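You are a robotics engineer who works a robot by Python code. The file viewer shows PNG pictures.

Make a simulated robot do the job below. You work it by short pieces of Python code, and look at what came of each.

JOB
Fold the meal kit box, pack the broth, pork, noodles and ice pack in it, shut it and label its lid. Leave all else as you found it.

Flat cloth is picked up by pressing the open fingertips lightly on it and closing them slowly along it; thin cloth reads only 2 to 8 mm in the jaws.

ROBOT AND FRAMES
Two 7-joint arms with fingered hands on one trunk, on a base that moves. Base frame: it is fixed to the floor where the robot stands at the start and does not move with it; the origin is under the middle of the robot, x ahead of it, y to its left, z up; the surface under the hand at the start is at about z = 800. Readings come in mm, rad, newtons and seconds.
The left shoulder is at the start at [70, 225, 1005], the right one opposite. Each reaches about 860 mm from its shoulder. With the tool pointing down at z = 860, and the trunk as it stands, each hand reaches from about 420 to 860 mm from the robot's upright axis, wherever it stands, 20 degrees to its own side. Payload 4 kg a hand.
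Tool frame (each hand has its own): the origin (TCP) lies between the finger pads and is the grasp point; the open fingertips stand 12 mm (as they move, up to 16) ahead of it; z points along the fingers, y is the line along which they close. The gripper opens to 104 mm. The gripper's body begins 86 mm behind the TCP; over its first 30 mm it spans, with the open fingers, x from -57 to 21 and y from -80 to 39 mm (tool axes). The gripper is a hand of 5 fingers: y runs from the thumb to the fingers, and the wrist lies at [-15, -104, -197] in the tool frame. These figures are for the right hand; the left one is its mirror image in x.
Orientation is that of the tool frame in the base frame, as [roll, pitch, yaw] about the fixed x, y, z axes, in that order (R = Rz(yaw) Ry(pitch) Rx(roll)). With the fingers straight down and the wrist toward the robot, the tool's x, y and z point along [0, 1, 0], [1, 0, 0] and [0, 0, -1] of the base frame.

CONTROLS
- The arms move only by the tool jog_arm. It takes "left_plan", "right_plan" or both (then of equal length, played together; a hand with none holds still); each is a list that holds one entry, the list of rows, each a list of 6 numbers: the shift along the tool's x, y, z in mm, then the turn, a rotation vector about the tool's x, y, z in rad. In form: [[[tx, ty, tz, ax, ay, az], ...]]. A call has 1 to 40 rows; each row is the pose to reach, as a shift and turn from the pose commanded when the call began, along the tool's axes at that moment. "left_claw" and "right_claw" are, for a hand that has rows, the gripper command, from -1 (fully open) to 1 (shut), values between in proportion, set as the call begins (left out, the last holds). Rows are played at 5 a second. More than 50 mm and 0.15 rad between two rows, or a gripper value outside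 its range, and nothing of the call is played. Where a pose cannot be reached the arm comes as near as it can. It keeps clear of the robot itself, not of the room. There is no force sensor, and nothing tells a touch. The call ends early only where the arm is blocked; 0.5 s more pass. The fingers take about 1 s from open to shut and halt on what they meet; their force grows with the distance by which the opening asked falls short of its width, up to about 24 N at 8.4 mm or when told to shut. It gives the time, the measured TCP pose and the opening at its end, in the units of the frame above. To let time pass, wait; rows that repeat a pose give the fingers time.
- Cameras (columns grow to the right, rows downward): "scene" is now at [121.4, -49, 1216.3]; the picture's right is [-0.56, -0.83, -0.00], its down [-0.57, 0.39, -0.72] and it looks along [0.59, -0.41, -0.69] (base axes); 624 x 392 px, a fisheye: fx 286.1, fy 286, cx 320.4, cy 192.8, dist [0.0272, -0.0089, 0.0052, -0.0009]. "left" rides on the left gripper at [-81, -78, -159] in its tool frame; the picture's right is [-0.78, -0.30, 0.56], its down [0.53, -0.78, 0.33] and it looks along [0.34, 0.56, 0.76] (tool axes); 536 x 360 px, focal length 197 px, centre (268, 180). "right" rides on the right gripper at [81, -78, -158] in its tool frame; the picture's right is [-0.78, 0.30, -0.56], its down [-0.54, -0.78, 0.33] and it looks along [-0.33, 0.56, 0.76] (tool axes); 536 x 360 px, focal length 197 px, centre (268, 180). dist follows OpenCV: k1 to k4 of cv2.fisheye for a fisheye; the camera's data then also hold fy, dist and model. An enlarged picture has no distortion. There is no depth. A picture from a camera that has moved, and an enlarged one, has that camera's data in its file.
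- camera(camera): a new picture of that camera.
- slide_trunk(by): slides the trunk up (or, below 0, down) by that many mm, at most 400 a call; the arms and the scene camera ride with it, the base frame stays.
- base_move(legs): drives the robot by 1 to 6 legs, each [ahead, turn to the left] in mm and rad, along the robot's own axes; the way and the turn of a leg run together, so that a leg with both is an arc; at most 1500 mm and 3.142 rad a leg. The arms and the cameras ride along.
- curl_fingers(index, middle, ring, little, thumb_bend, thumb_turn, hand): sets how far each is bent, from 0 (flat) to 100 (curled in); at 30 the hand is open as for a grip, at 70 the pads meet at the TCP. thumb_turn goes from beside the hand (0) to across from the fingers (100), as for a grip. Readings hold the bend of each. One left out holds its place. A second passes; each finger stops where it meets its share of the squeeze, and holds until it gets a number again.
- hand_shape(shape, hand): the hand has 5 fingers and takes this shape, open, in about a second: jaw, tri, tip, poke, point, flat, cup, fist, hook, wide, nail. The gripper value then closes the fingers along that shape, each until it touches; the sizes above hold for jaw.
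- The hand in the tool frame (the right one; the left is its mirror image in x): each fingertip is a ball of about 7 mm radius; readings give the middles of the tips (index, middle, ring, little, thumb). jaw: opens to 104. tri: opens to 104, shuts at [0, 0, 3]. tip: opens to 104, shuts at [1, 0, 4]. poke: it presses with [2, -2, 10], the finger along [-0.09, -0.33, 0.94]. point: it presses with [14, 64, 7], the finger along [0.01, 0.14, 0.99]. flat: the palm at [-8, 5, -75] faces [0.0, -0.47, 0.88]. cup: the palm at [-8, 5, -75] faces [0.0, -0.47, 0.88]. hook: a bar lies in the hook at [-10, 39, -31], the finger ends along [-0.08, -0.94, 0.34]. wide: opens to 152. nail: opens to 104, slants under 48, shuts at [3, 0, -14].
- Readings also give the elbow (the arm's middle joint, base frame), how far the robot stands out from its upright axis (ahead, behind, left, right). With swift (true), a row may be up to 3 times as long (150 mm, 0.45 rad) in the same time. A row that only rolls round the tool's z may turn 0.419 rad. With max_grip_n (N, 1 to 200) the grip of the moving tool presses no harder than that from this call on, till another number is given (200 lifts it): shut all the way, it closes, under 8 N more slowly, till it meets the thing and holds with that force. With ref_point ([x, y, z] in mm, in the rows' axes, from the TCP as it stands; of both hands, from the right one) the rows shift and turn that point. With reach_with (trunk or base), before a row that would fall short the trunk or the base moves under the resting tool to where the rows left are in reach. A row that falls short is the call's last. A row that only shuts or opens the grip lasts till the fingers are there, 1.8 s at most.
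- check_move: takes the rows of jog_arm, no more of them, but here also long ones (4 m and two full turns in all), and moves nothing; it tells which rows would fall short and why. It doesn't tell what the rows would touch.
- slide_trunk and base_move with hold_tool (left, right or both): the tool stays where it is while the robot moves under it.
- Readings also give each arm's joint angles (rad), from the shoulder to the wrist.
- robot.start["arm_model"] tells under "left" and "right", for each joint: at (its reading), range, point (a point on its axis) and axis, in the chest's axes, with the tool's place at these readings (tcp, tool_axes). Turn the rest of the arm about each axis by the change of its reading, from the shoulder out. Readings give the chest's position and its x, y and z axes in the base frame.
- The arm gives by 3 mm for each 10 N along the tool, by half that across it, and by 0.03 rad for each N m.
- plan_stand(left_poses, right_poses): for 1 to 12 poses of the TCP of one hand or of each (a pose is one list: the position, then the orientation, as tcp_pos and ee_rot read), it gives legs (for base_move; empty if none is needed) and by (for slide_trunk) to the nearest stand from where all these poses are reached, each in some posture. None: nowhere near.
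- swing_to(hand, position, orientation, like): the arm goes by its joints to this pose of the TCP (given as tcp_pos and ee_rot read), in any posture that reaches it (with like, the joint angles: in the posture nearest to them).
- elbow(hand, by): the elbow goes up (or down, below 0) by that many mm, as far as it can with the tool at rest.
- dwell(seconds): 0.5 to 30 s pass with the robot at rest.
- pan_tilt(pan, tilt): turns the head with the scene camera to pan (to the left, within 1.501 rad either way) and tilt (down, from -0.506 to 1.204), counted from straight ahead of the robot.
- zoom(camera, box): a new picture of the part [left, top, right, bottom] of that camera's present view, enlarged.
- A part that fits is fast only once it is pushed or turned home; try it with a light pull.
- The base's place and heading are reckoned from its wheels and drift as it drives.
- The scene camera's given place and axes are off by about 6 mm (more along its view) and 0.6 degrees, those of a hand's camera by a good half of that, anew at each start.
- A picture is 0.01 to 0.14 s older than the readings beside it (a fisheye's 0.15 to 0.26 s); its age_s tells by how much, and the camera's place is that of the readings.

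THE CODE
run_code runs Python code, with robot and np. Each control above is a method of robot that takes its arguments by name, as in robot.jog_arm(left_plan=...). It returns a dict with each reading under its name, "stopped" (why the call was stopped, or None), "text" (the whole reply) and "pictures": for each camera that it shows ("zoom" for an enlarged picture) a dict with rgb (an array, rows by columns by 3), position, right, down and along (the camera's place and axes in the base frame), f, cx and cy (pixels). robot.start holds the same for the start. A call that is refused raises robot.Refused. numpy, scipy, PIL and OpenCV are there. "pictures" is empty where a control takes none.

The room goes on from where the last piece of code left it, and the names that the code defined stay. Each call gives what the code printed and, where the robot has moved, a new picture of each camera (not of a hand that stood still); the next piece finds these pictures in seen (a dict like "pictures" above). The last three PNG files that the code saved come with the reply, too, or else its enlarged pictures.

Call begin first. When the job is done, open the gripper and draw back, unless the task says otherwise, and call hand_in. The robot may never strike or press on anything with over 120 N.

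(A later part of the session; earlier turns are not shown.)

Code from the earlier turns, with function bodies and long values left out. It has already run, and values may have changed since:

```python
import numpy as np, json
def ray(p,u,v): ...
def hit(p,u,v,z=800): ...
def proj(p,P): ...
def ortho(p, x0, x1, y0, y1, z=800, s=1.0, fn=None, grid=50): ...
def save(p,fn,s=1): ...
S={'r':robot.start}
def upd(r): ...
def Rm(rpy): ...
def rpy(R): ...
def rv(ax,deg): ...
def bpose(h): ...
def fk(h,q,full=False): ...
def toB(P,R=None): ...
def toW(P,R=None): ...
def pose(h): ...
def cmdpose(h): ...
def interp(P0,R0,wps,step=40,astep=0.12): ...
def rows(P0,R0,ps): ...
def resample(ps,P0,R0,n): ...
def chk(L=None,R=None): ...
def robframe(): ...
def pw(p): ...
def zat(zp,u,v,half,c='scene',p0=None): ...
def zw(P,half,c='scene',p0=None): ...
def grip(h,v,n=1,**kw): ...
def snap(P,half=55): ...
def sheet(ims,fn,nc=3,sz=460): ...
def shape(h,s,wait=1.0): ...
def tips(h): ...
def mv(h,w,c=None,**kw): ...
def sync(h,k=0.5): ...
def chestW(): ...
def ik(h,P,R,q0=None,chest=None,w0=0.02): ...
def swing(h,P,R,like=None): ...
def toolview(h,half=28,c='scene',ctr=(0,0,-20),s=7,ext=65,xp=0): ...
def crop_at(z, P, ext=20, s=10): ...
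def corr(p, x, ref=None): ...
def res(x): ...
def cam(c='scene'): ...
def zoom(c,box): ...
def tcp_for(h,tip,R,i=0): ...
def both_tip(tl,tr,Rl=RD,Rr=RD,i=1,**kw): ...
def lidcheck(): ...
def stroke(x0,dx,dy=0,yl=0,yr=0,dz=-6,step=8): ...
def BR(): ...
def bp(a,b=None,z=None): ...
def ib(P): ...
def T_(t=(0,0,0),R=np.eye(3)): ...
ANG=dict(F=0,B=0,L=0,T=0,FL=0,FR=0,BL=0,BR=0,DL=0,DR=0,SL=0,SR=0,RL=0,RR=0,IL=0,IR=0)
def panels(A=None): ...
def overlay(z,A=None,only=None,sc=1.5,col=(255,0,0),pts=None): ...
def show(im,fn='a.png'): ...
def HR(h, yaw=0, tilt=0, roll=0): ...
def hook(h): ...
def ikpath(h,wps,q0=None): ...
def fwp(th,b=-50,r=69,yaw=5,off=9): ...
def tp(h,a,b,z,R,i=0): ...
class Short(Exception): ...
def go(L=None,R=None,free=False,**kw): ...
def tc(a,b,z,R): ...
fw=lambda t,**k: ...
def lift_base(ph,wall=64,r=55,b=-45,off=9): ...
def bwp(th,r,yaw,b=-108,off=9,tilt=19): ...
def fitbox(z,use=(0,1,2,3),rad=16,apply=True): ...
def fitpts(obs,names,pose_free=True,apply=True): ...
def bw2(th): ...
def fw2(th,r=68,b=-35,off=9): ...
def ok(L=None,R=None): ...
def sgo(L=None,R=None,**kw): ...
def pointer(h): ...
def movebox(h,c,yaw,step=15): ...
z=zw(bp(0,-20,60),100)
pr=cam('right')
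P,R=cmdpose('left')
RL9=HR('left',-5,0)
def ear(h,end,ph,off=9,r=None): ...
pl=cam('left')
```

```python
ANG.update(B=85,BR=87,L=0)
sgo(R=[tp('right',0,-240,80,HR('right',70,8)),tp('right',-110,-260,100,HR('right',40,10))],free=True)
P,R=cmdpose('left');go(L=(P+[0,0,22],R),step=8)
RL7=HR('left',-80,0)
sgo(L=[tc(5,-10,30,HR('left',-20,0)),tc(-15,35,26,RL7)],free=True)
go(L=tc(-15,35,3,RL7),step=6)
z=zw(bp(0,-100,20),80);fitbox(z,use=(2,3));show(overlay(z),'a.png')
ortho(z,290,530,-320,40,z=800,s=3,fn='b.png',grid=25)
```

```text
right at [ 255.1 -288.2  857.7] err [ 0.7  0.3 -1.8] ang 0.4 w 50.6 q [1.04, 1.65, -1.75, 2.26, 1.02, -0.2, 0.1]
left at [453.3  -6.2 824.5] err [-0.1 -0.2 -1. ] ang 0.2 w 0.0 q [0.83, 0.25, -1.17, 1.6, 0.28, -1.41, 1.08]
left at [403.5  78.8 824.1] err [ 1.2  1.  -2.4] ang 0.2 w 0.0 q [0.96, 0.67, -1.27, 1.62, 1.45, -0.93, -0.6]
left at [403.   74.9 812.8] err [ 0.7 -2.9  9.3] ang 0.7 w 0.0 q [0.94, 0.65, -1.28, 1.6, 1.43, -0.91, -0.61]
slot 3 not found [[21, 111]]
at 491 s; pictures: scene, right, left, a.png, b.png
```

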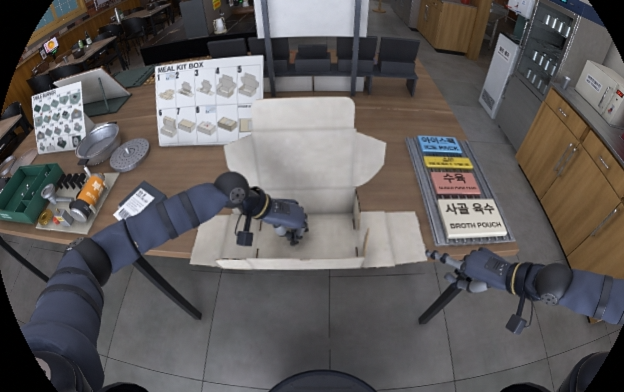

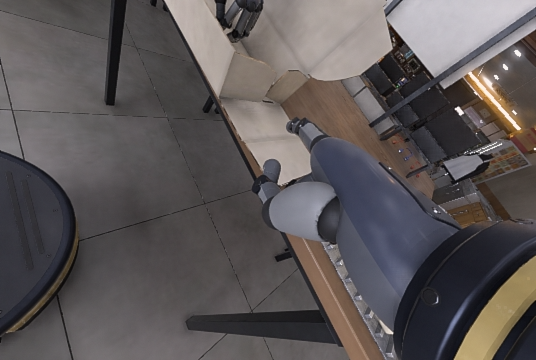

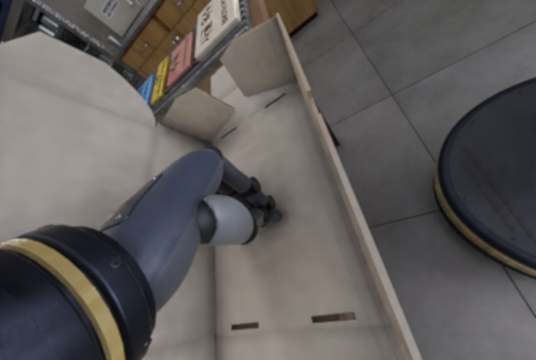

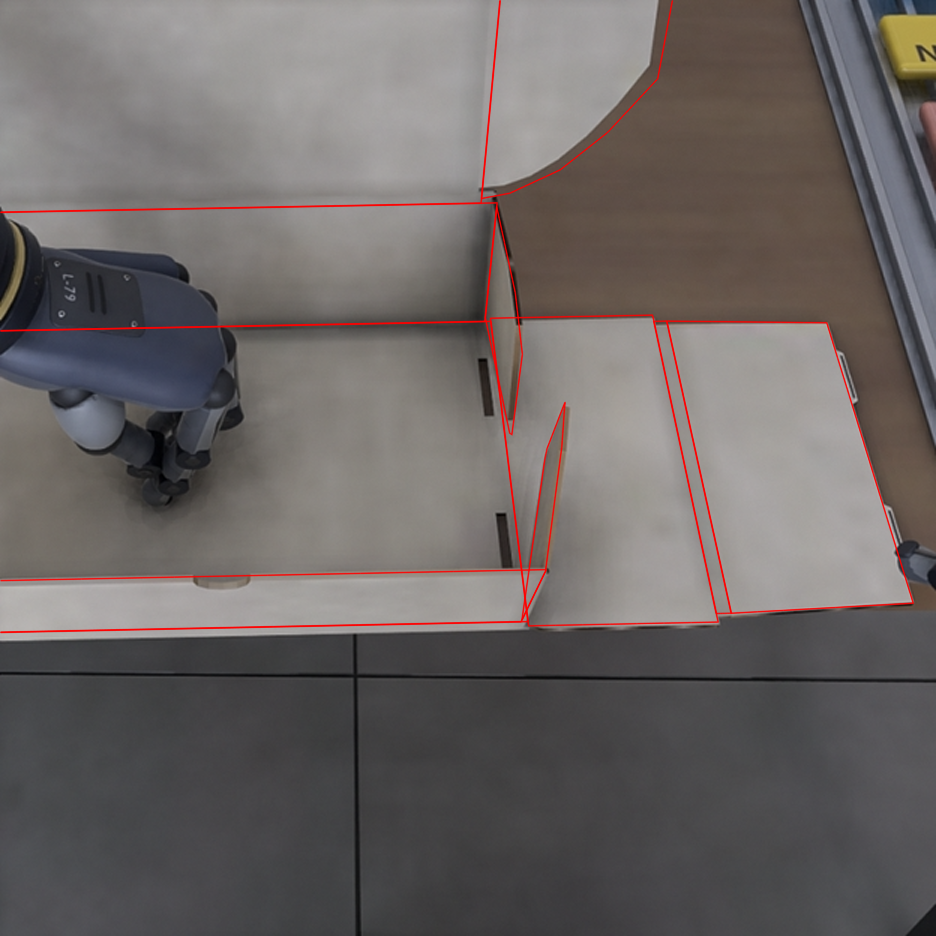

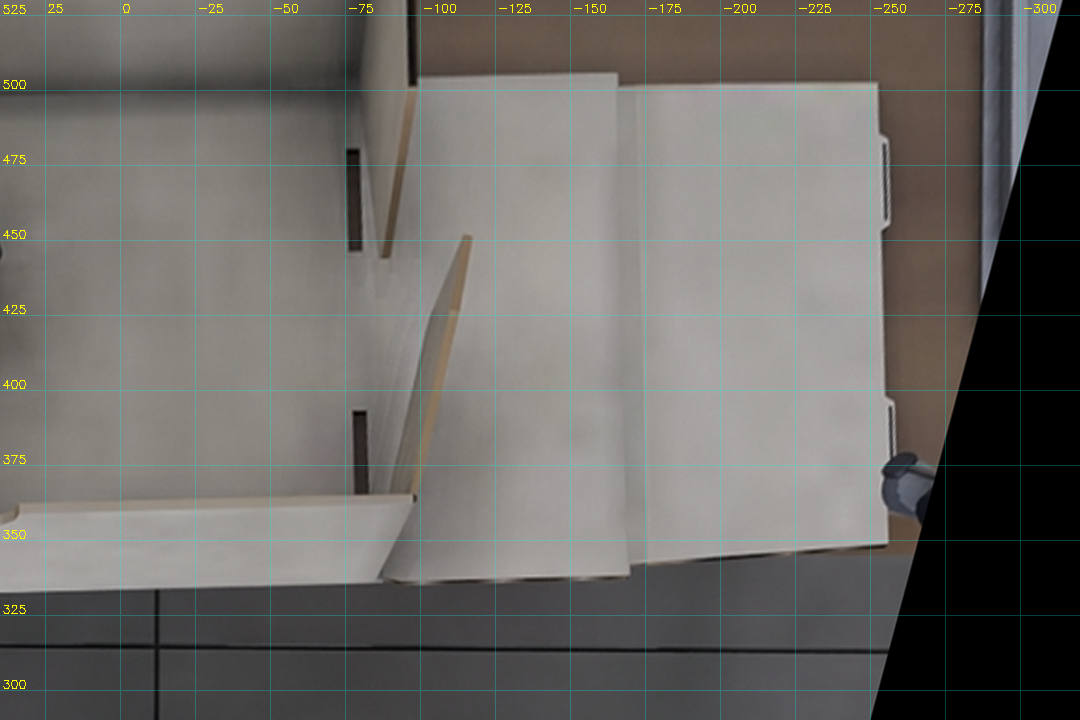

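```python
ANG.update(B=81)
def earF(h,ph,**k):
    P,R=ear(h,'F',ph,**k);return P+BR()@np.array([-9,0,4]),R
sgo(R=[tp('right',-60,-200,70,HR('right',60,8)),earF('right',62)],free=True,step=25)
sgo(R=[earF('right',ph) for ph in range(70,131,5)],step=14)
go(R=[earF('right',ph) for ph in range(120,59,-12)],step=18)
R=HR('right',25,12)
sgo(R=[tp('right',-60,-185,60,HR('right',55,10)),tp('right',-125,-175,62,R),tp('right',-122,-105,62,R)],free=True,step=25)
go(R=tp('right',-85,-105,62,R),step=6)
z=zw(bp(0,-100,20),80);show(overlay(z,dict(F=93,FR=86)),'a.png')
go(R=tp('right',-115,-105,62,R),step=8)
z=zw(bp(0,-100,20),80);show(overlay(z,dict(F=86,FR=86)),'b.png')
```

```text
right at [ 355.4 -210.   817. ] err [ 0.1 -0.3  1.6] ang 0.2 w 50.6 q [1.07, 1.12, -1.58, 1.81, 1.82, -0.56, -0.84]
right at [ 390.2 -144.3  815.1] err [-0.6  0.8  0.4] ang 0.4 w 55.3 q [1.08, 0.85, -1.5, 1.53, 2.03, -0.83, -1.24]
right at [ 351.5 -215.1  806.9] err [-0.2 -0.4 -1.4] ang 0.3 w 50.8 q [1.06, 1.14, -1.61, 1.82, 1.8, -0.52, -0.84]
right at [ 224.2 -115.2  818. ] err [-0.2 -0.  -0.1] ang 0.2 w 50.8 q [0.24, 0.99, -1.2, 2.45, -0.19, -1.04, 1.08]
right at [ 260.4 -113.6  818.6] err [-1.1  0.6  0.5] ang 0.6 w 49.6 q [0.32, 0.96, -1.17, 2.38, -0.07, -1.0, 1.03]
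right at [ 234.2 -112.4  819.7] err [2.3 1.3 0.4] ang 0.3 w 51.2 q [0.26, 0.98, -1.2, 2.44, -0.16, -1.04, 1.07]
at 504 s; pictures: scene, right, a.png, b.png
```

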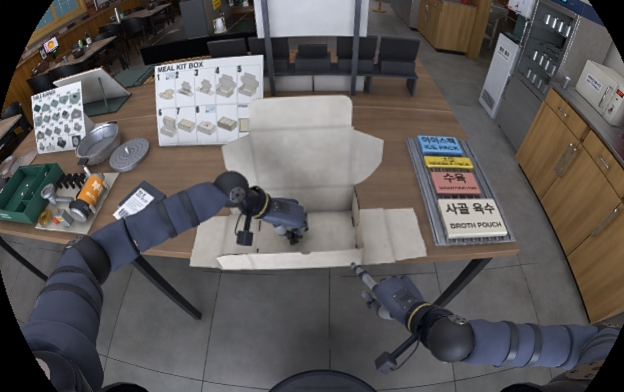

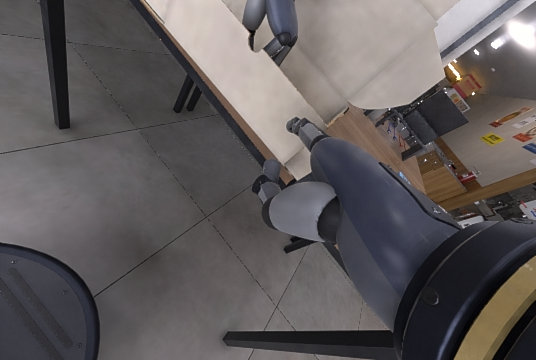

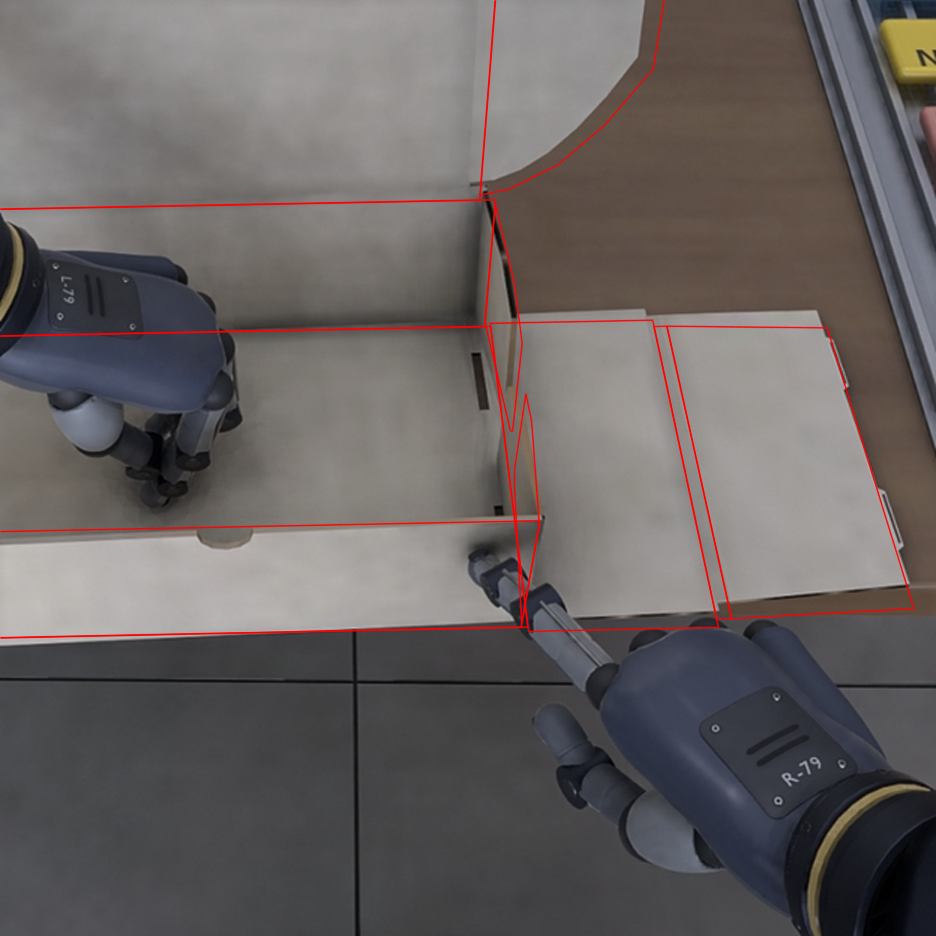

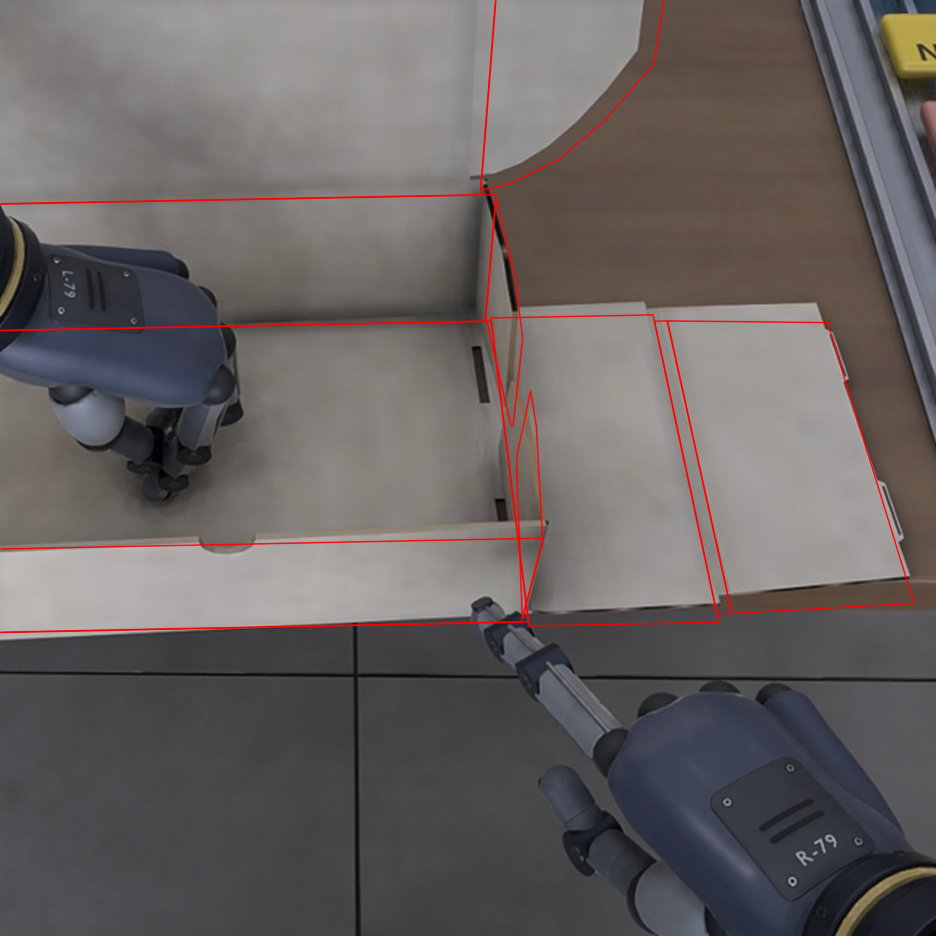

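```python
ANG.update(F=88,FR=88)
fitpts([(z,1.5,'base',(44,-122.5),(480,374)),(z,1.5,'IR',(77,-80),(816,304)),(z,1.5,'IR',(-77,-80),(908,576)),(z,1.5,'SR',(84,-82),(645,302)),(z,1.5,'F',(-81.5,0),(228,536)),(z,1.5,'B',(81.5,-125.5),(487,180))],['B','F'])
R=HR('right',78,8)
w=[tp('right',-120,-185,70,HR('right',45,10)),tp('right',-20,-200,62,HR('right',70,8)),tp('right',112,-170,52,HR('right',74,8)),tp('right',112,-108,52,R)]
sgo(R=w,free=True,step=25)
go(R=tp('right',78,-108,52,R),step=6)
z=zw(bp(0,-100,20),80);show(overlay(z,dict(B=90)),'a.png')
```

```text
pose [420.5  43.6   3.2] {'B': 78.6, 'F': 86.7} res [ 0.5 -0.8 -0.3 -0.   1.1  1.1 -0.8 -0.7 -0.3  0.  -0.4  0.1]
right at [ 537.  -149.3  815.2] err [1.  1.  0.5] ang 0.4 w 50.9 q [1.14, 0.47, -1.35, 0.8, 2.08, -1.06, -1.41]
right at [ 504.5 -153.4  813.8] err [ 2.4 -1.2 -0.9] ang 0.9 w 51.4 q [1.11, 0.6, -1.39, 1.04, 2.07, -0.96, -1.31]
at 510 s; pictures: scene, right, a.png
```

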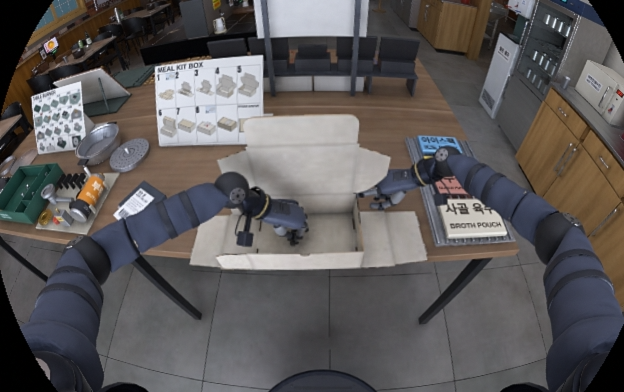

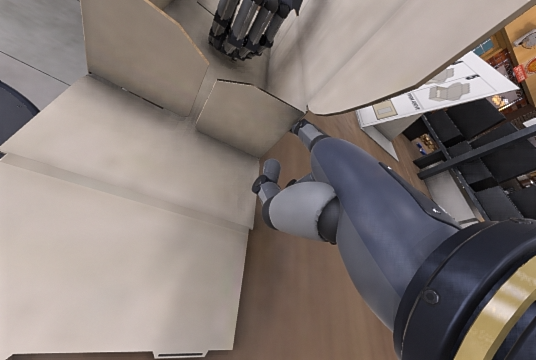

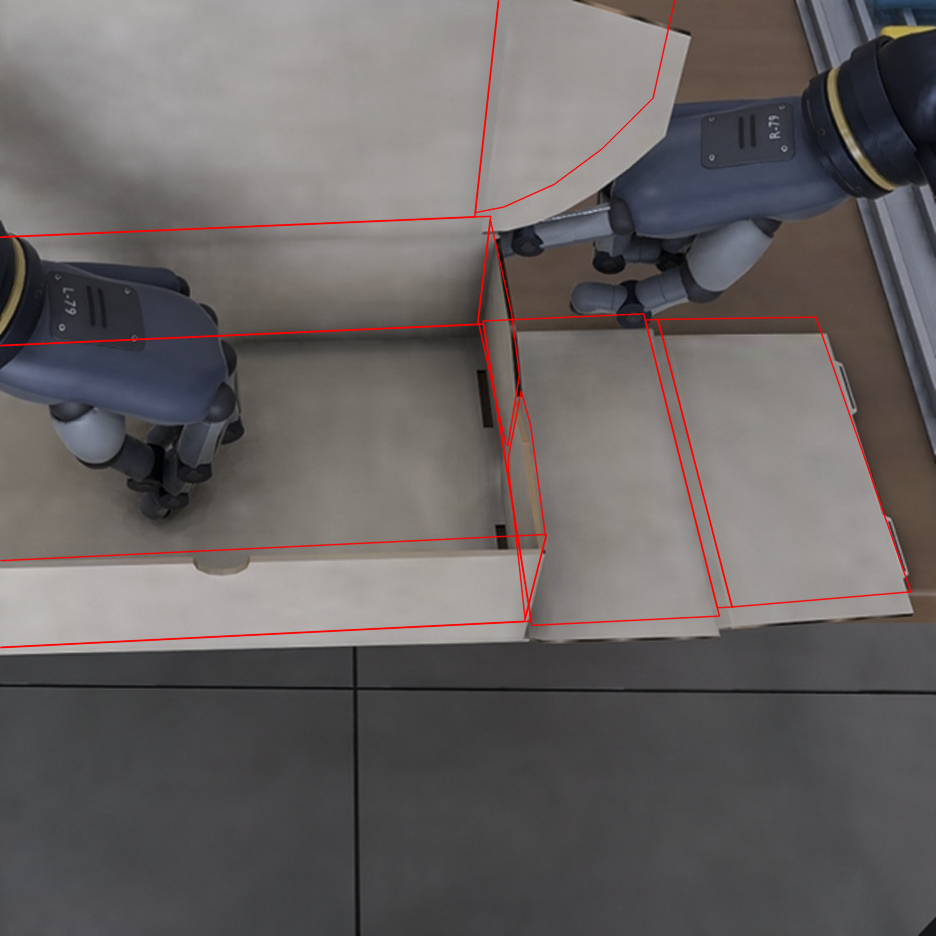

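```python
go(R=tp('right',69,-108,48,R),step=5)
sgo(R=[tp('right',95,-108,52,R),tp('right',100,-180,55,HR('right',74,8)),tp('right',-20,-215,70,HR('right',60,8)),tp('right',-125,-235,60,HR('right',30,15))],free=True,step=25)
z=zw(bp(0,-100,20),80);show(overlay(z,dict(B=90)),'a.png')
```

```text
right at [ 493.3 -157.2  810.1] err [-0.1 -3.6 -0.2] ang 1.1 w 51.9 q [1.09, 0.63, -1.38, 1.09, 2.06, -0.94, -1.3]
right at [ 238.8 -251.9  808.9] err [-2.3  0.1 -0.2] ang 0.4 w 50.6 q [-0.18, 1.47, -0.77, 2.27, -0.45, -0.34, 1.47]
at 515 s; pictures: scene, right, a.png
```

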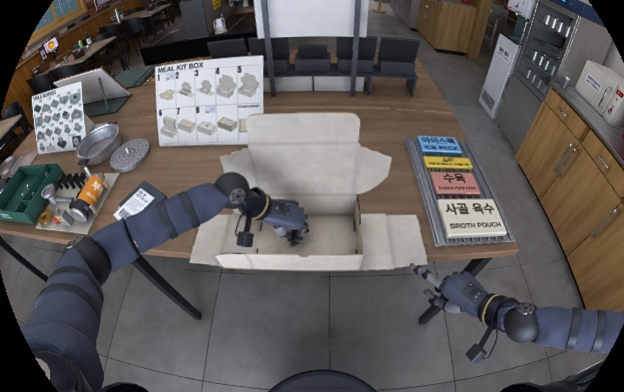

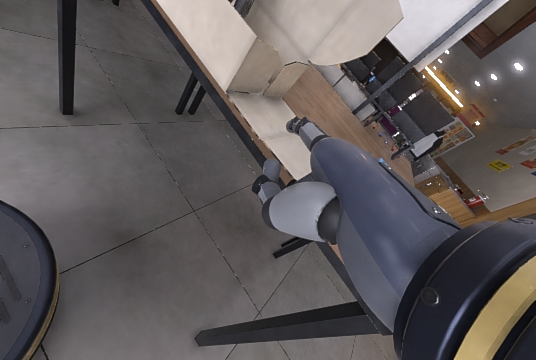

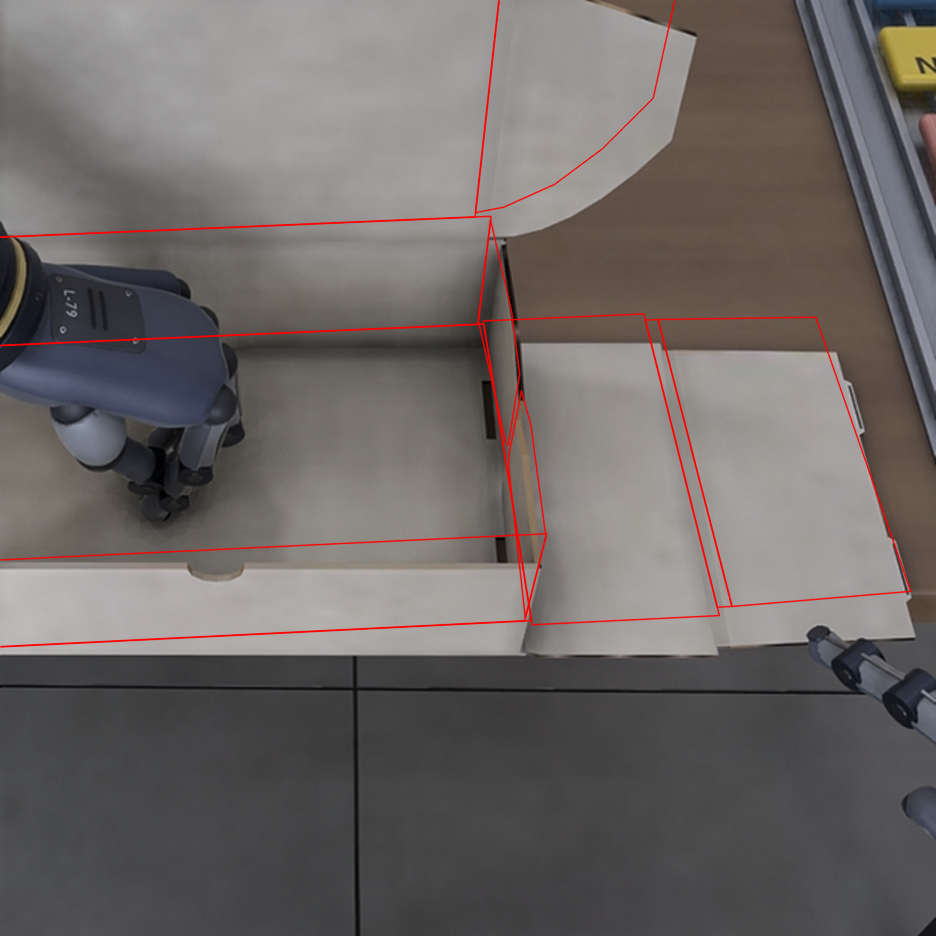

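```python
fitpts([(z,1.5,'base',(44,-122.5),(489,410)),(z,1.5,'IR',(77,-80),(836,352)),(z,1.5,'IR',(-77,-80),(914,638)),(z,1.5,'SR',(84,-82),(659,343)),(z,1.5,'SR',(-84,-82),(717,655)),(z,1.5,'F',(-81.5,0),(216,565)),(z,1.5,'B',(81.5,-125.5),(506,239))],['B','F'])
def sidelift(h,sg,r=None,a=None,off=9):
    s=1 if h=='left' else -1;t=np.radians(sg)
    r=r or np.interp(sg,[0,40,80],[100,100,76]);a=a if a is not None else np.interp(sg,[0,15,45,90],[-71,-70,-45,-20])
    u=np.array([0,s*np.cos(t),np.sin(t)]);n=np.array([0,s*np.sin(t),-np.cos(t)])
    return tp(h,*(np.array([a,s*128.5,0])+r*u+off*n),HR(h,-s*np.interp(sg,[0,20,90],[20,25,60]),np.interp(sg,[0,50,90],[28,28,15])),0)
w=[sidelift('right',-3,a=-112),sidelift('right',-3)]
path=[sidelift('right',t) for t in range(0,91,5)]
print(ok(R=w+path))
sgo(R=w[0],free=True,step=20);go(R=w[1],free=True,step=10);print(ib(tips('right')[0]))
go(R=path[:10],step=14)
z=zw(bp(0,-100,40),80);show(overlay(z,dict(SR=45)),'a.png')
```

```text
pose [413.5  43.2   0.1] {'B': 90.6, 'F': 86.7} res [ 0.  -1.  -0.3  0.5  1.1  0.7 -0.  -0.5  0.2 -0.2 -0.2 -0.  -1.   0.1]
True
right at [ 237.9 -220.4  717.7] err [ 1.2  0.6 -1.7] ang 0.2 w 50.6 q [-0.48, 0.92, -0.58, 1.98, -1.26, -0.41, 1.87]
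right at [ 277.8 -220.9  718.1] err [ 0.1  0.1 -1.3] ang 0.2 w 50.6 q [-0.34, 0.91, -0.62, 1.94, -1.08, -0.38, 1.74]
[ -71.  -227.9  -15.4]
right at [ 317.8 -213.6  794.5] err [ 0.3  0.7 -1.4] ang 0.1 w 48.6 q [-0.01, 1.18, -0.78, 2.02, -0.75, -0.13, 1.61]
at 521 s; pictures: scene, right, a.png
```

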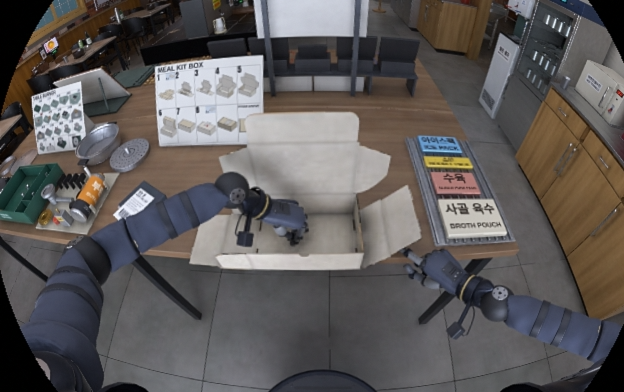

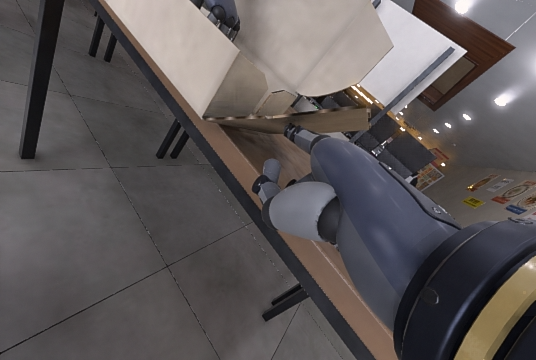

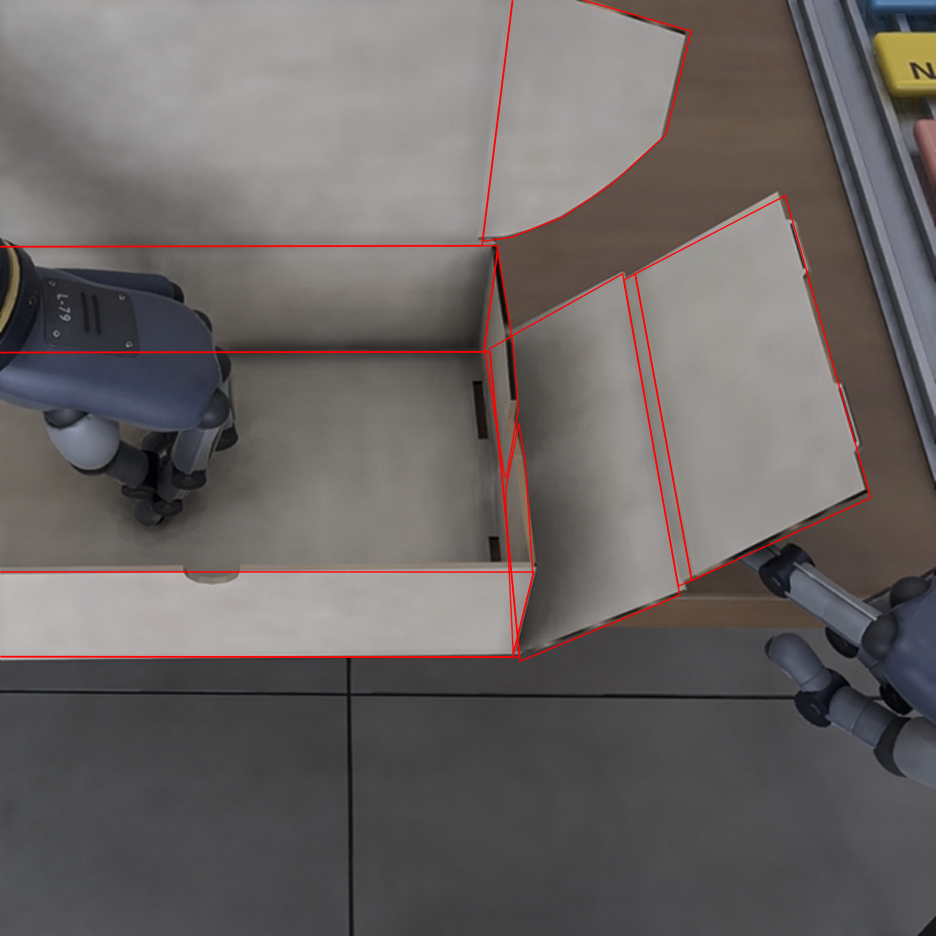

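```python
go(R=path[10:16],step=10)
z=zw(bp(20,-130,80),55);show(overlay(z,dict(SR=75)),'a.png')
go(R=path[16:],step=6)
z=zw(bp(20,-130,80),55);show(overlay(z,dict(SR=90),only=['base']),'b.png')
```

```text
right at [ 344.9 -186.5  821.1] err [0.2 0.3 2.4] ang 0.7 w 54.8 q [1.16, 1.2, -1.89, 1.96, -0.36, -0.01, 1.47]
right at [ 361.8 -173.4  833.6] err [1.3 1.8 5.7] ang 1.7 w 52.7 q [1.51, 1.07, -2.21, 1.9, -0.3, 0.09, 1.51]
at 524 s; pictures: scene, right, a.png, b.png
```

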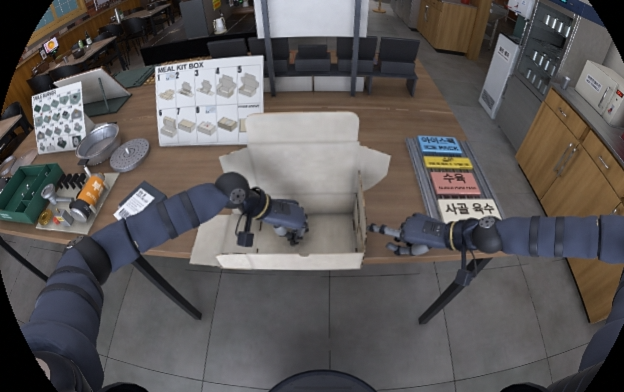

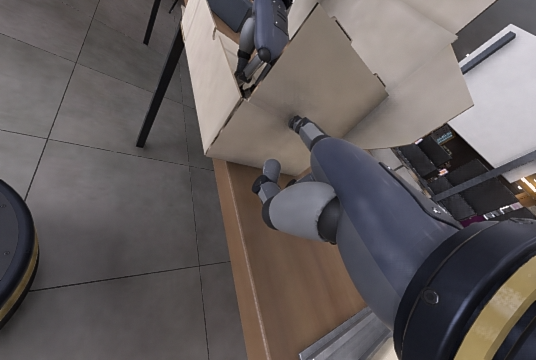

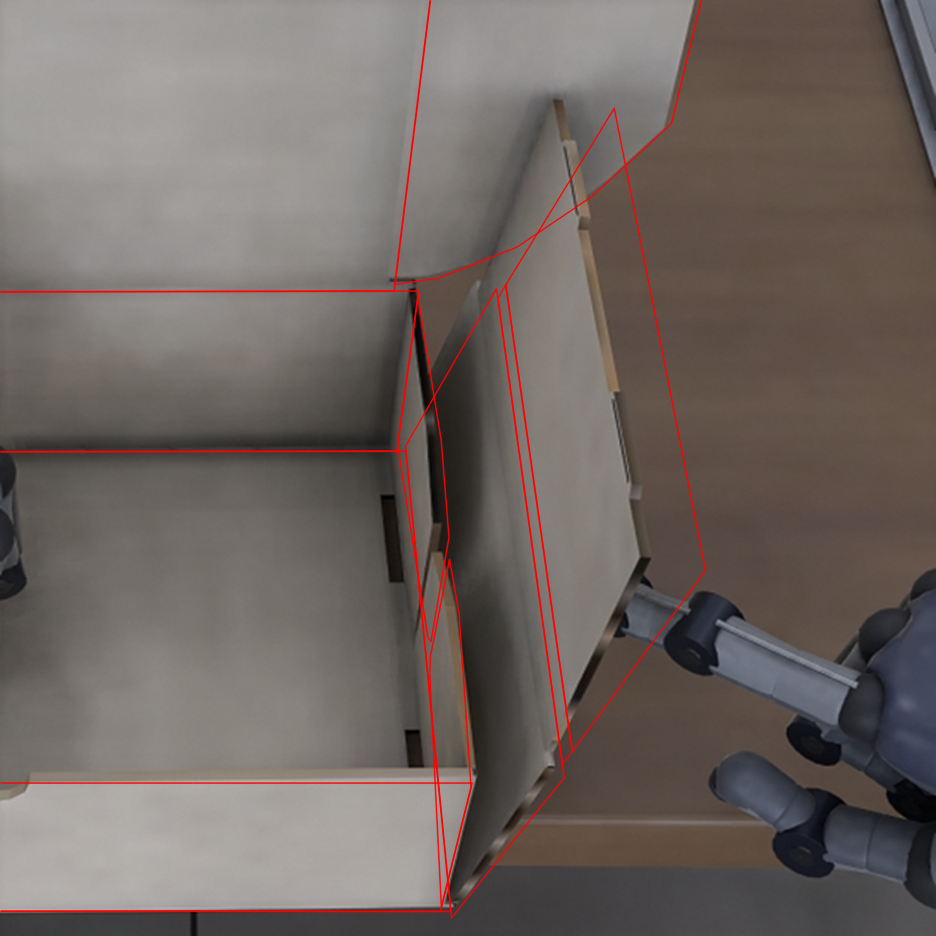

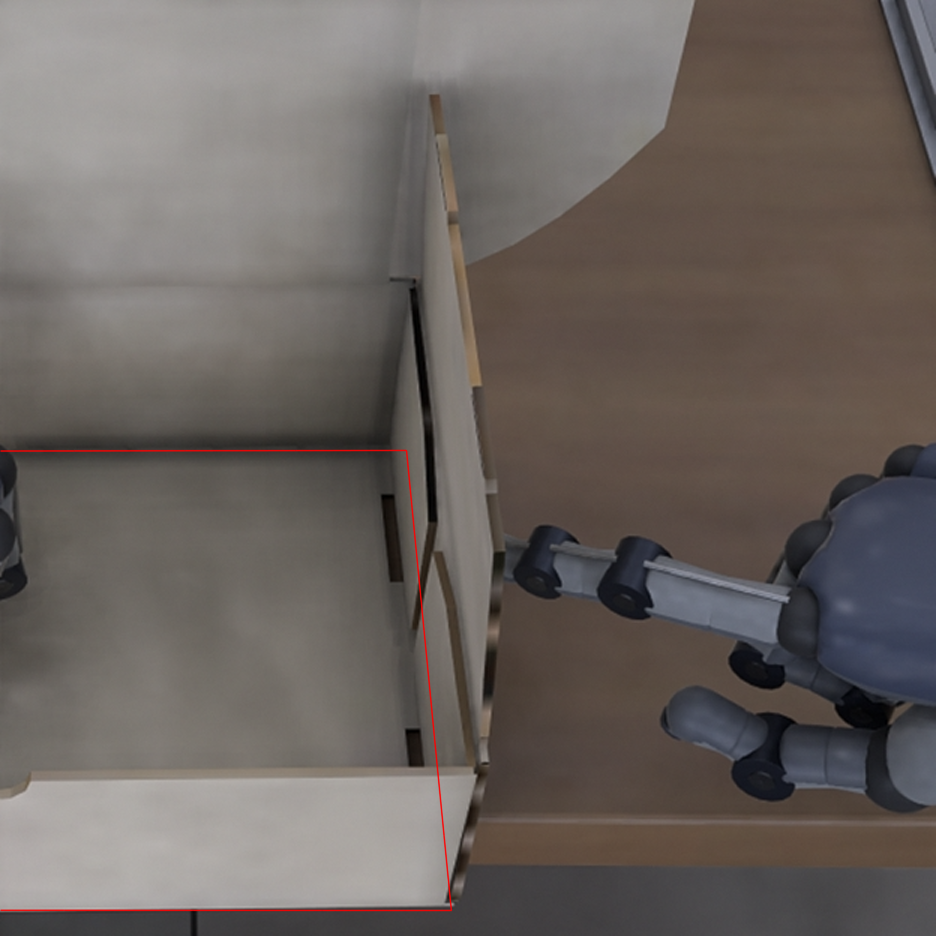

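```python
go(R=[sidelift('right',t,r=80,a=-25) for t in (80,70,60,50,42)],step=14)
z=zw(bp(20,-130,80),70);show(overlay(z,dict(SR=57),only=['base','SR','IR']),'a.png')
sgo(R=[tp('right',-40,-250,70,HR('right',55,25)),tp('right',-20,-275,110,HR('right',70,25))],free=True)
shape('right','jaw',2.0);r=grip('right',-0.4,6);print(r['right_fingertips'],r['right_grip_width'])
def jawpose(h,F,T,a0=-5):
    s=1 if h=='left' else -1;F=np.array(F,float);T=np.array(T,float);d=F-T;tau=np.degrees(np.arctan2(d[1],d[0]));m=(F+T)/2
    R=HR(h,-s*90,tau);P=bp(a0,s*(128.5-m[0]),m[1])-R@np.array([0,0,3.])
    return (P,R),float(np.clip(1-2*(np.linalg.norm(d)-14)/104,-1,1)),tau
def rollpt(ps):
    p=np.radians(ps);r=np.interp(ps,[0,90,135,180],[56,56,47,42])
    F=np.array([6.5*np.sin(p/2),82+6.5*np.cos(p/2)])+r*np.array([np.sin(p),np.cos(p)])+8*np.array([-np.cos(p),np.sin(p)])
    if ps>=65: T=np.array([-8,np.interp(ps,[65,135,180],[56,54,40])])
    else:
        F0,T0=rollpt(65);T=F+(T0-F0)
    return F,T
def raisept(sg):
    t=np.radians(sg);F0,T0=rollpt(65);F=144*np.array([-np.cos(t),np.sin(t)])+8*np.array([-np.sin(t),-np.cos(t)]);return F,F+(T0-F0)
for ps in (0,30,65,90,120,150,180):
    F,T=rollpt(ps);w,c,tau=jawpose('right',F,T);print(ps,F,T,'c %.2f tau %.0f'%(c,tau))
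ikpath('right',[jawpose('right',*raisept(45))[0]]+[jawpose('right',*rollpt(ps))[0] for ps in (0,65,120,180)])
```

```text
right at [ 338.8 -203.4  780.5] err [3.5 0.7 3.4] ang 1.8 w 57.1 q [0.01, 1.08, -0.77, 1.94, -0.62, -0.12, 1.46]
right at [ 379.1 -309.5  838. ] err [0.7 0.6 0.6] ang 0.1 w 51.1 q [0.44, 1.14, -0.77, 1.45, -0.75, 0.96, 1.51]
[[5.6, 43.6, 4.1], [-10.9, 44.2, 4.4], [-27.0, 44.5, 0.9], [-42.6, 45.4, -12.3], [-0.4, -44.1, 2.5]] 72.5
0 [ -8.  144.5] [-66.9  82.1] c -0.38 tau 47
30 [ 22.8 140.8] [-36.1  78.4] c -0.38 tau 47
65 [ 50.9 118.4] [-8. 56.] c -0.38 tau 47
90 [60.6 94.6] [-8.  55.3] c -0.25 tau 30
120 [52.9 67.2] [-8.  54.4] c 0.07 tau 12
150 [35.9 48.4] [-8.  49.3] c 0.43 tau -1
180 [14.5 40. ] [-8. 40.] c 0.84 tau 0
[409.0, -224.0, 868.0] [0.66, 0.77, -0.78, 1.01, -0.65, 1.48, 1.32] e 0.0 0.0 elb [127.0, -442.0, 1018.0] wr [424.0, -439.0, 927.0]
[409.0, -125.0, 916.0] [0.67, 0.75, -0.81, 1.34, -0.69, 1.19, 1.52] e 0.0 0.0 elb [131.0, -437.0, 1015.0] wr [424.0, -340.0, 975.0]
[409.0, -66.0, 890.0] [0.66, 0.64, -0.86, 1.33, -0.75, 1.09, 1.5] e 0.0 0.0 elb [143.0, -406.0, 996.0] wr [424.0, -281.0, 949.0]
[409.0, -63.0, 864.0] [0.93, 0.65, -1.13, 1.53, -1.37, 1.01, 2.13] e 0.0 0.0 elb [189.0, -409.0, 1048.0] wr [424.0, -206.0, 1036.0]
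[409.0, -82.0, 844.0] [1.0, 0.63, -1.23, 1.53, -1.54, 1.08, 2.27] e 0.0 0.0 elb [202.0, -403.0, 1061.0] wr [424.0, -186.0, 1041.0]
at 534 s; pictures: scene, right, a.png
```

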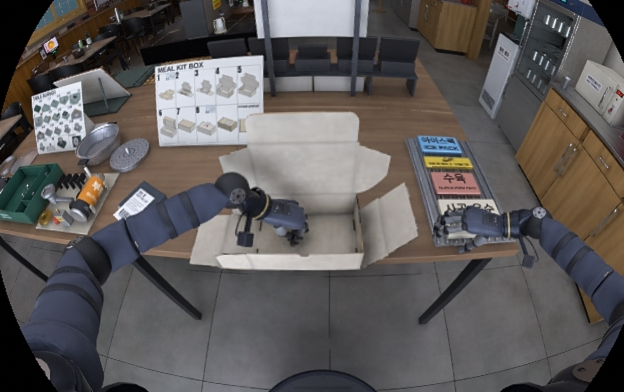

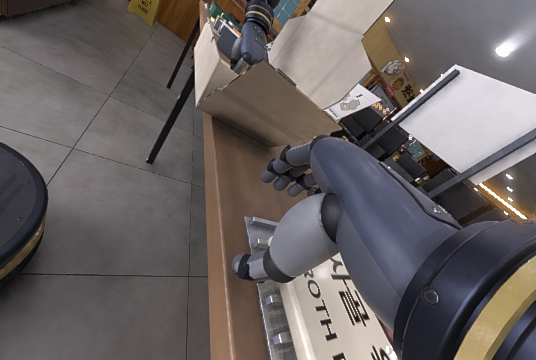

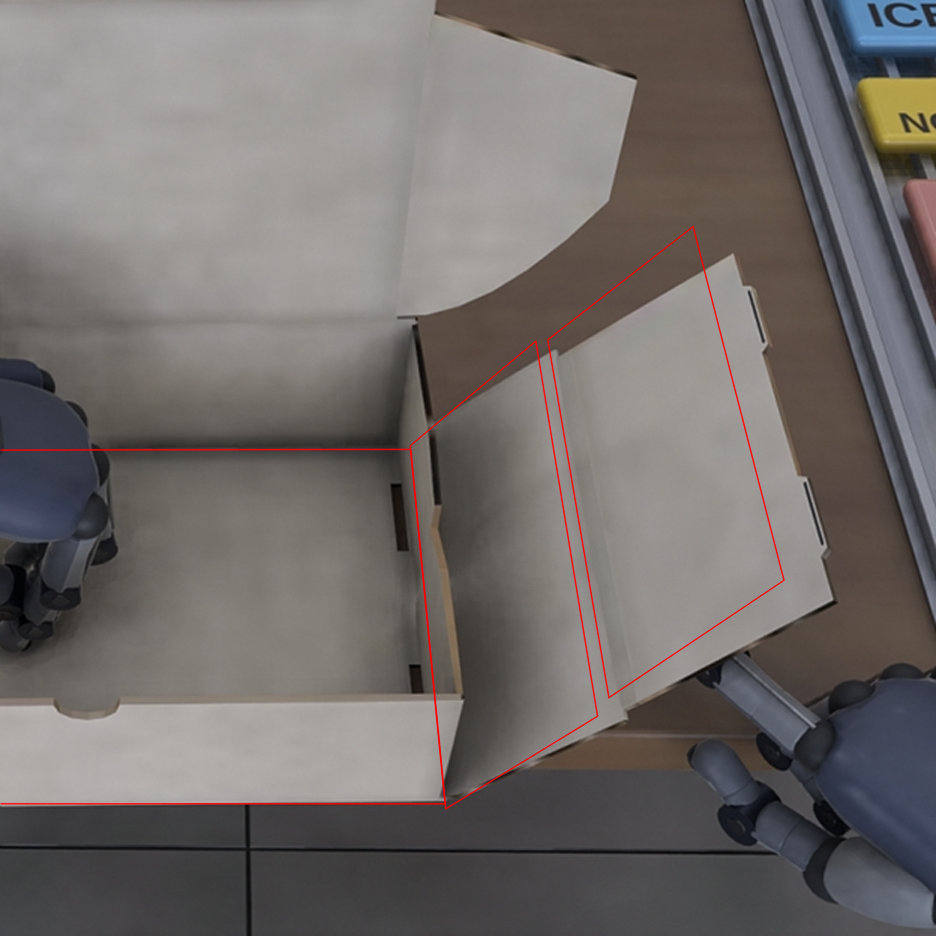

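```python
print(tips('right'))
F0,T0=rollpt(65);dT=T0-F0
P,R=cmdpose('right')
F=np.array([-140,104.]);w0,c,_=jawpose('right',F,F+dT)
w=[(P+[0,5,45],R),w0]
path=[jawpose('right',*raisept(t))[0] for t in range(46,91,4)]+[jawpose('right',*rollpt(t))[0] for t in range(5,66,5)]
print(ok(R=w+path))
sgo(R=w,rc=c,free=True,step=20)
go(R=path[:12],step=12)
z=zw(bp(10,-120,90),70);show(overlay(z,dict(SR=90),only=['base','SR','IR']),'a.png')
go(R=path[12:],step=12)
z=zw(bp(10,-120,90),70);show(overlay(z,dict(SR=90,RR=32,IR=33),only=['base','SR','IR']),'b.png')
print(ib(tips('right')))
```

```text
[[ 387.9 -268.9  852.4]
 [ 403.6 -273.9  852.4]
 [ 418.4 -280.5  855.7]
 [ 431.4 -290.4  868. ]
 [ 366.2 -346.3  816.8]]
True
right at [ 409.8 -256.1  875. ] err [ 0.9  0.9 -0.4] ang 0.5 w 72.7 q [0.69, 0.78, -0.77, 0.94, -0.64, 1.57, 1.3]
right at [ 409.2 -124.7  915.1] err [ 0.4  0.2 -0.3] ang 0.3 w 72.7 q [0.66, 0.74, -0.78, 1.35, -0.72, 1.2, 1.54]
right at [408.3 -67.6 890.1] err [-0.4 -1.5  0.3] ang 0.2 w 72.2 q [0.65, 0.63, -0.84, 1.33, -0.77, 1.1, 1.52]
[[ -10.9  -77.9  118.6]
 [   6.1  -78.   118.4]
 [  21.7  -79.6  121.3]
 [  37.4  -88.6  131. ]
 [  -5.1 -139.2   55.8]]
at 542 s; pictures: scene, right, a.png, b.png
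```

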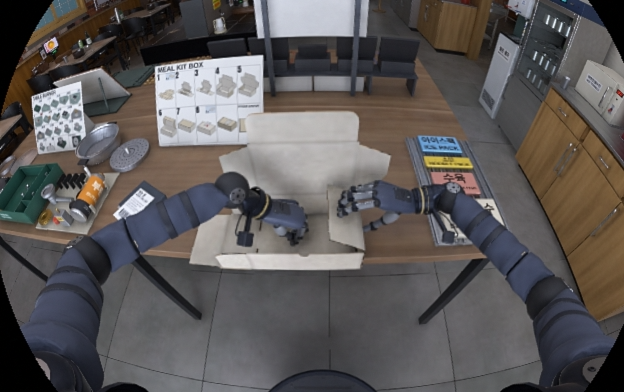

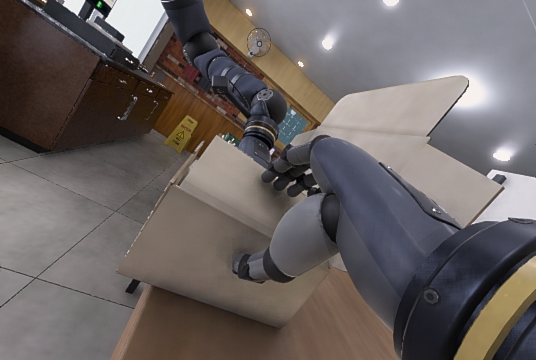

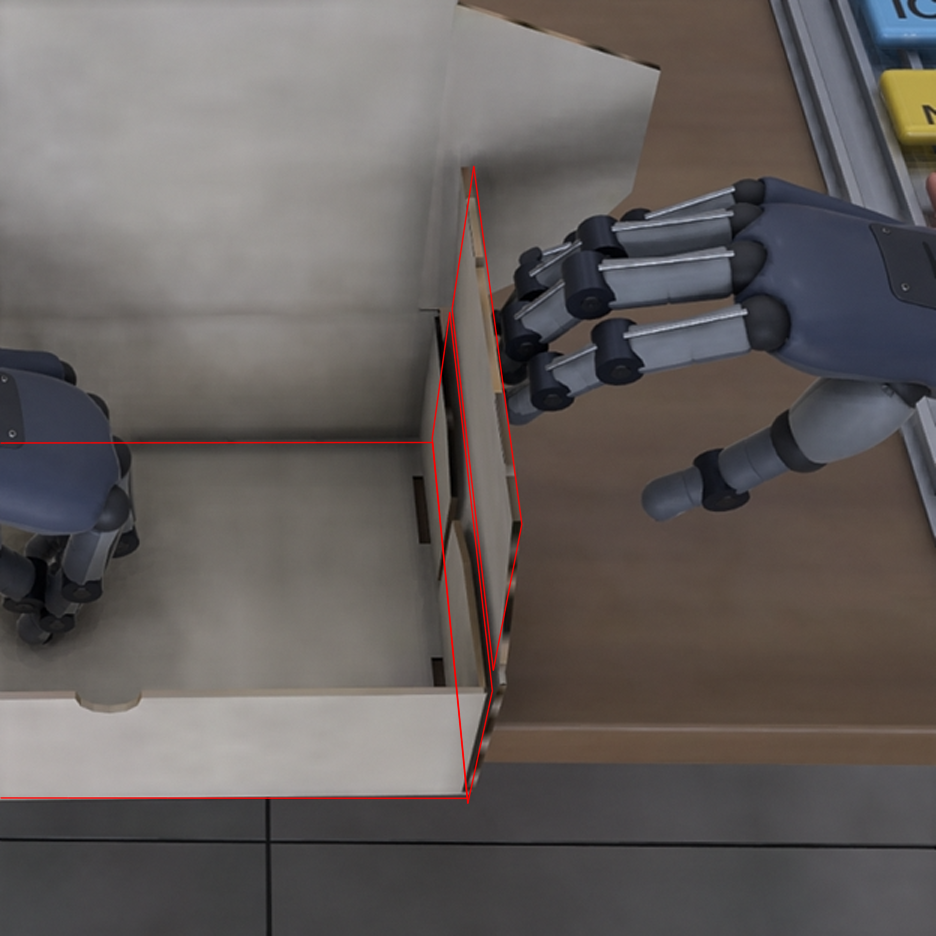

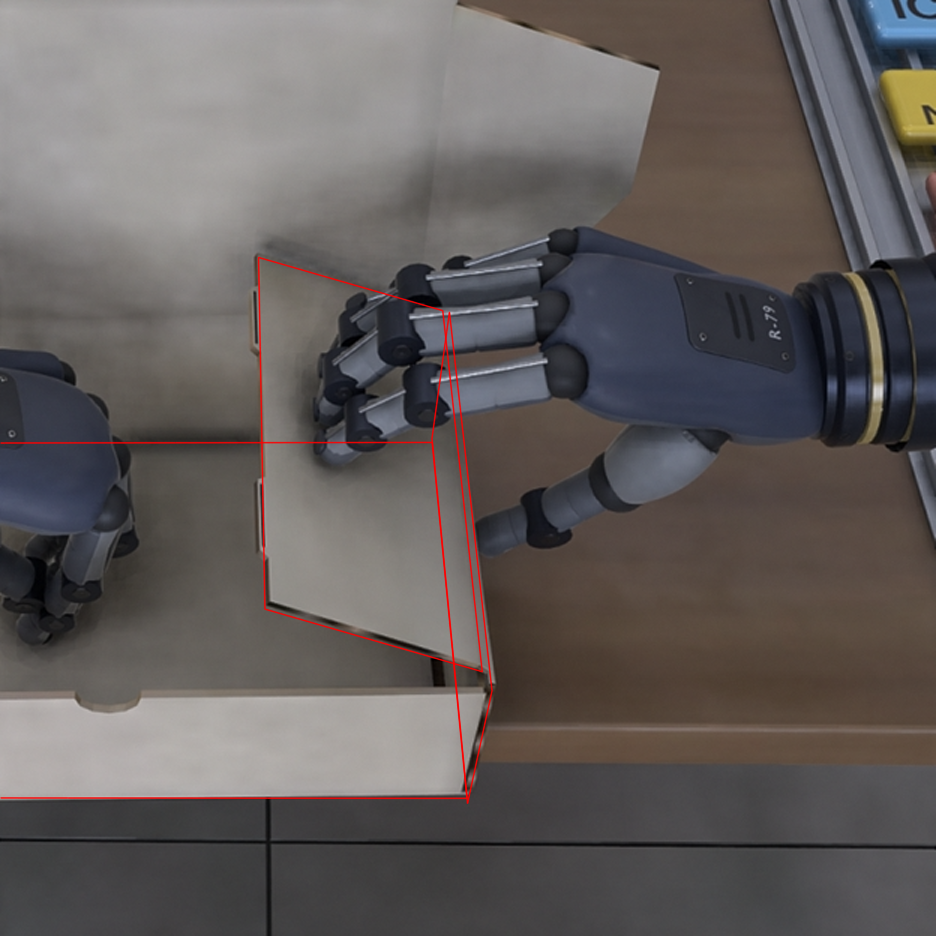

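```python
def roll(h,pss,a0=-5):
    for ps in pss:
        w,c,tau=jawpose(h,*rollpt(ps),a0=a0)
        mv(h,[w],c,step=3,astep=0.04,quiet=True)
    print(ib(tips(h)),S['r'][h+'_grip_width'])
print(ok(R=[jawpose('right',*rollpt(t))[0] for t in range(70,181,10)]))
roll('right',[74,82,90,98,106,114,122,130])
z=zw(bp(10,-110,70),60);show(overlay(z,dict(SR=90,RR=65,IR=65),only=['base','SR','IR']),'b.png')
```

```text
True
[[ -10.9  -81.9   59.3]
 [   5.9  -80.2   60.5]
 [  22.3  -84.4   63.9]
 [  36.9  -84.1   75.5]
 [  -5.3 -135.4   55.8]] 41.3
at 550 s; pictures: scene, right, b.png
```

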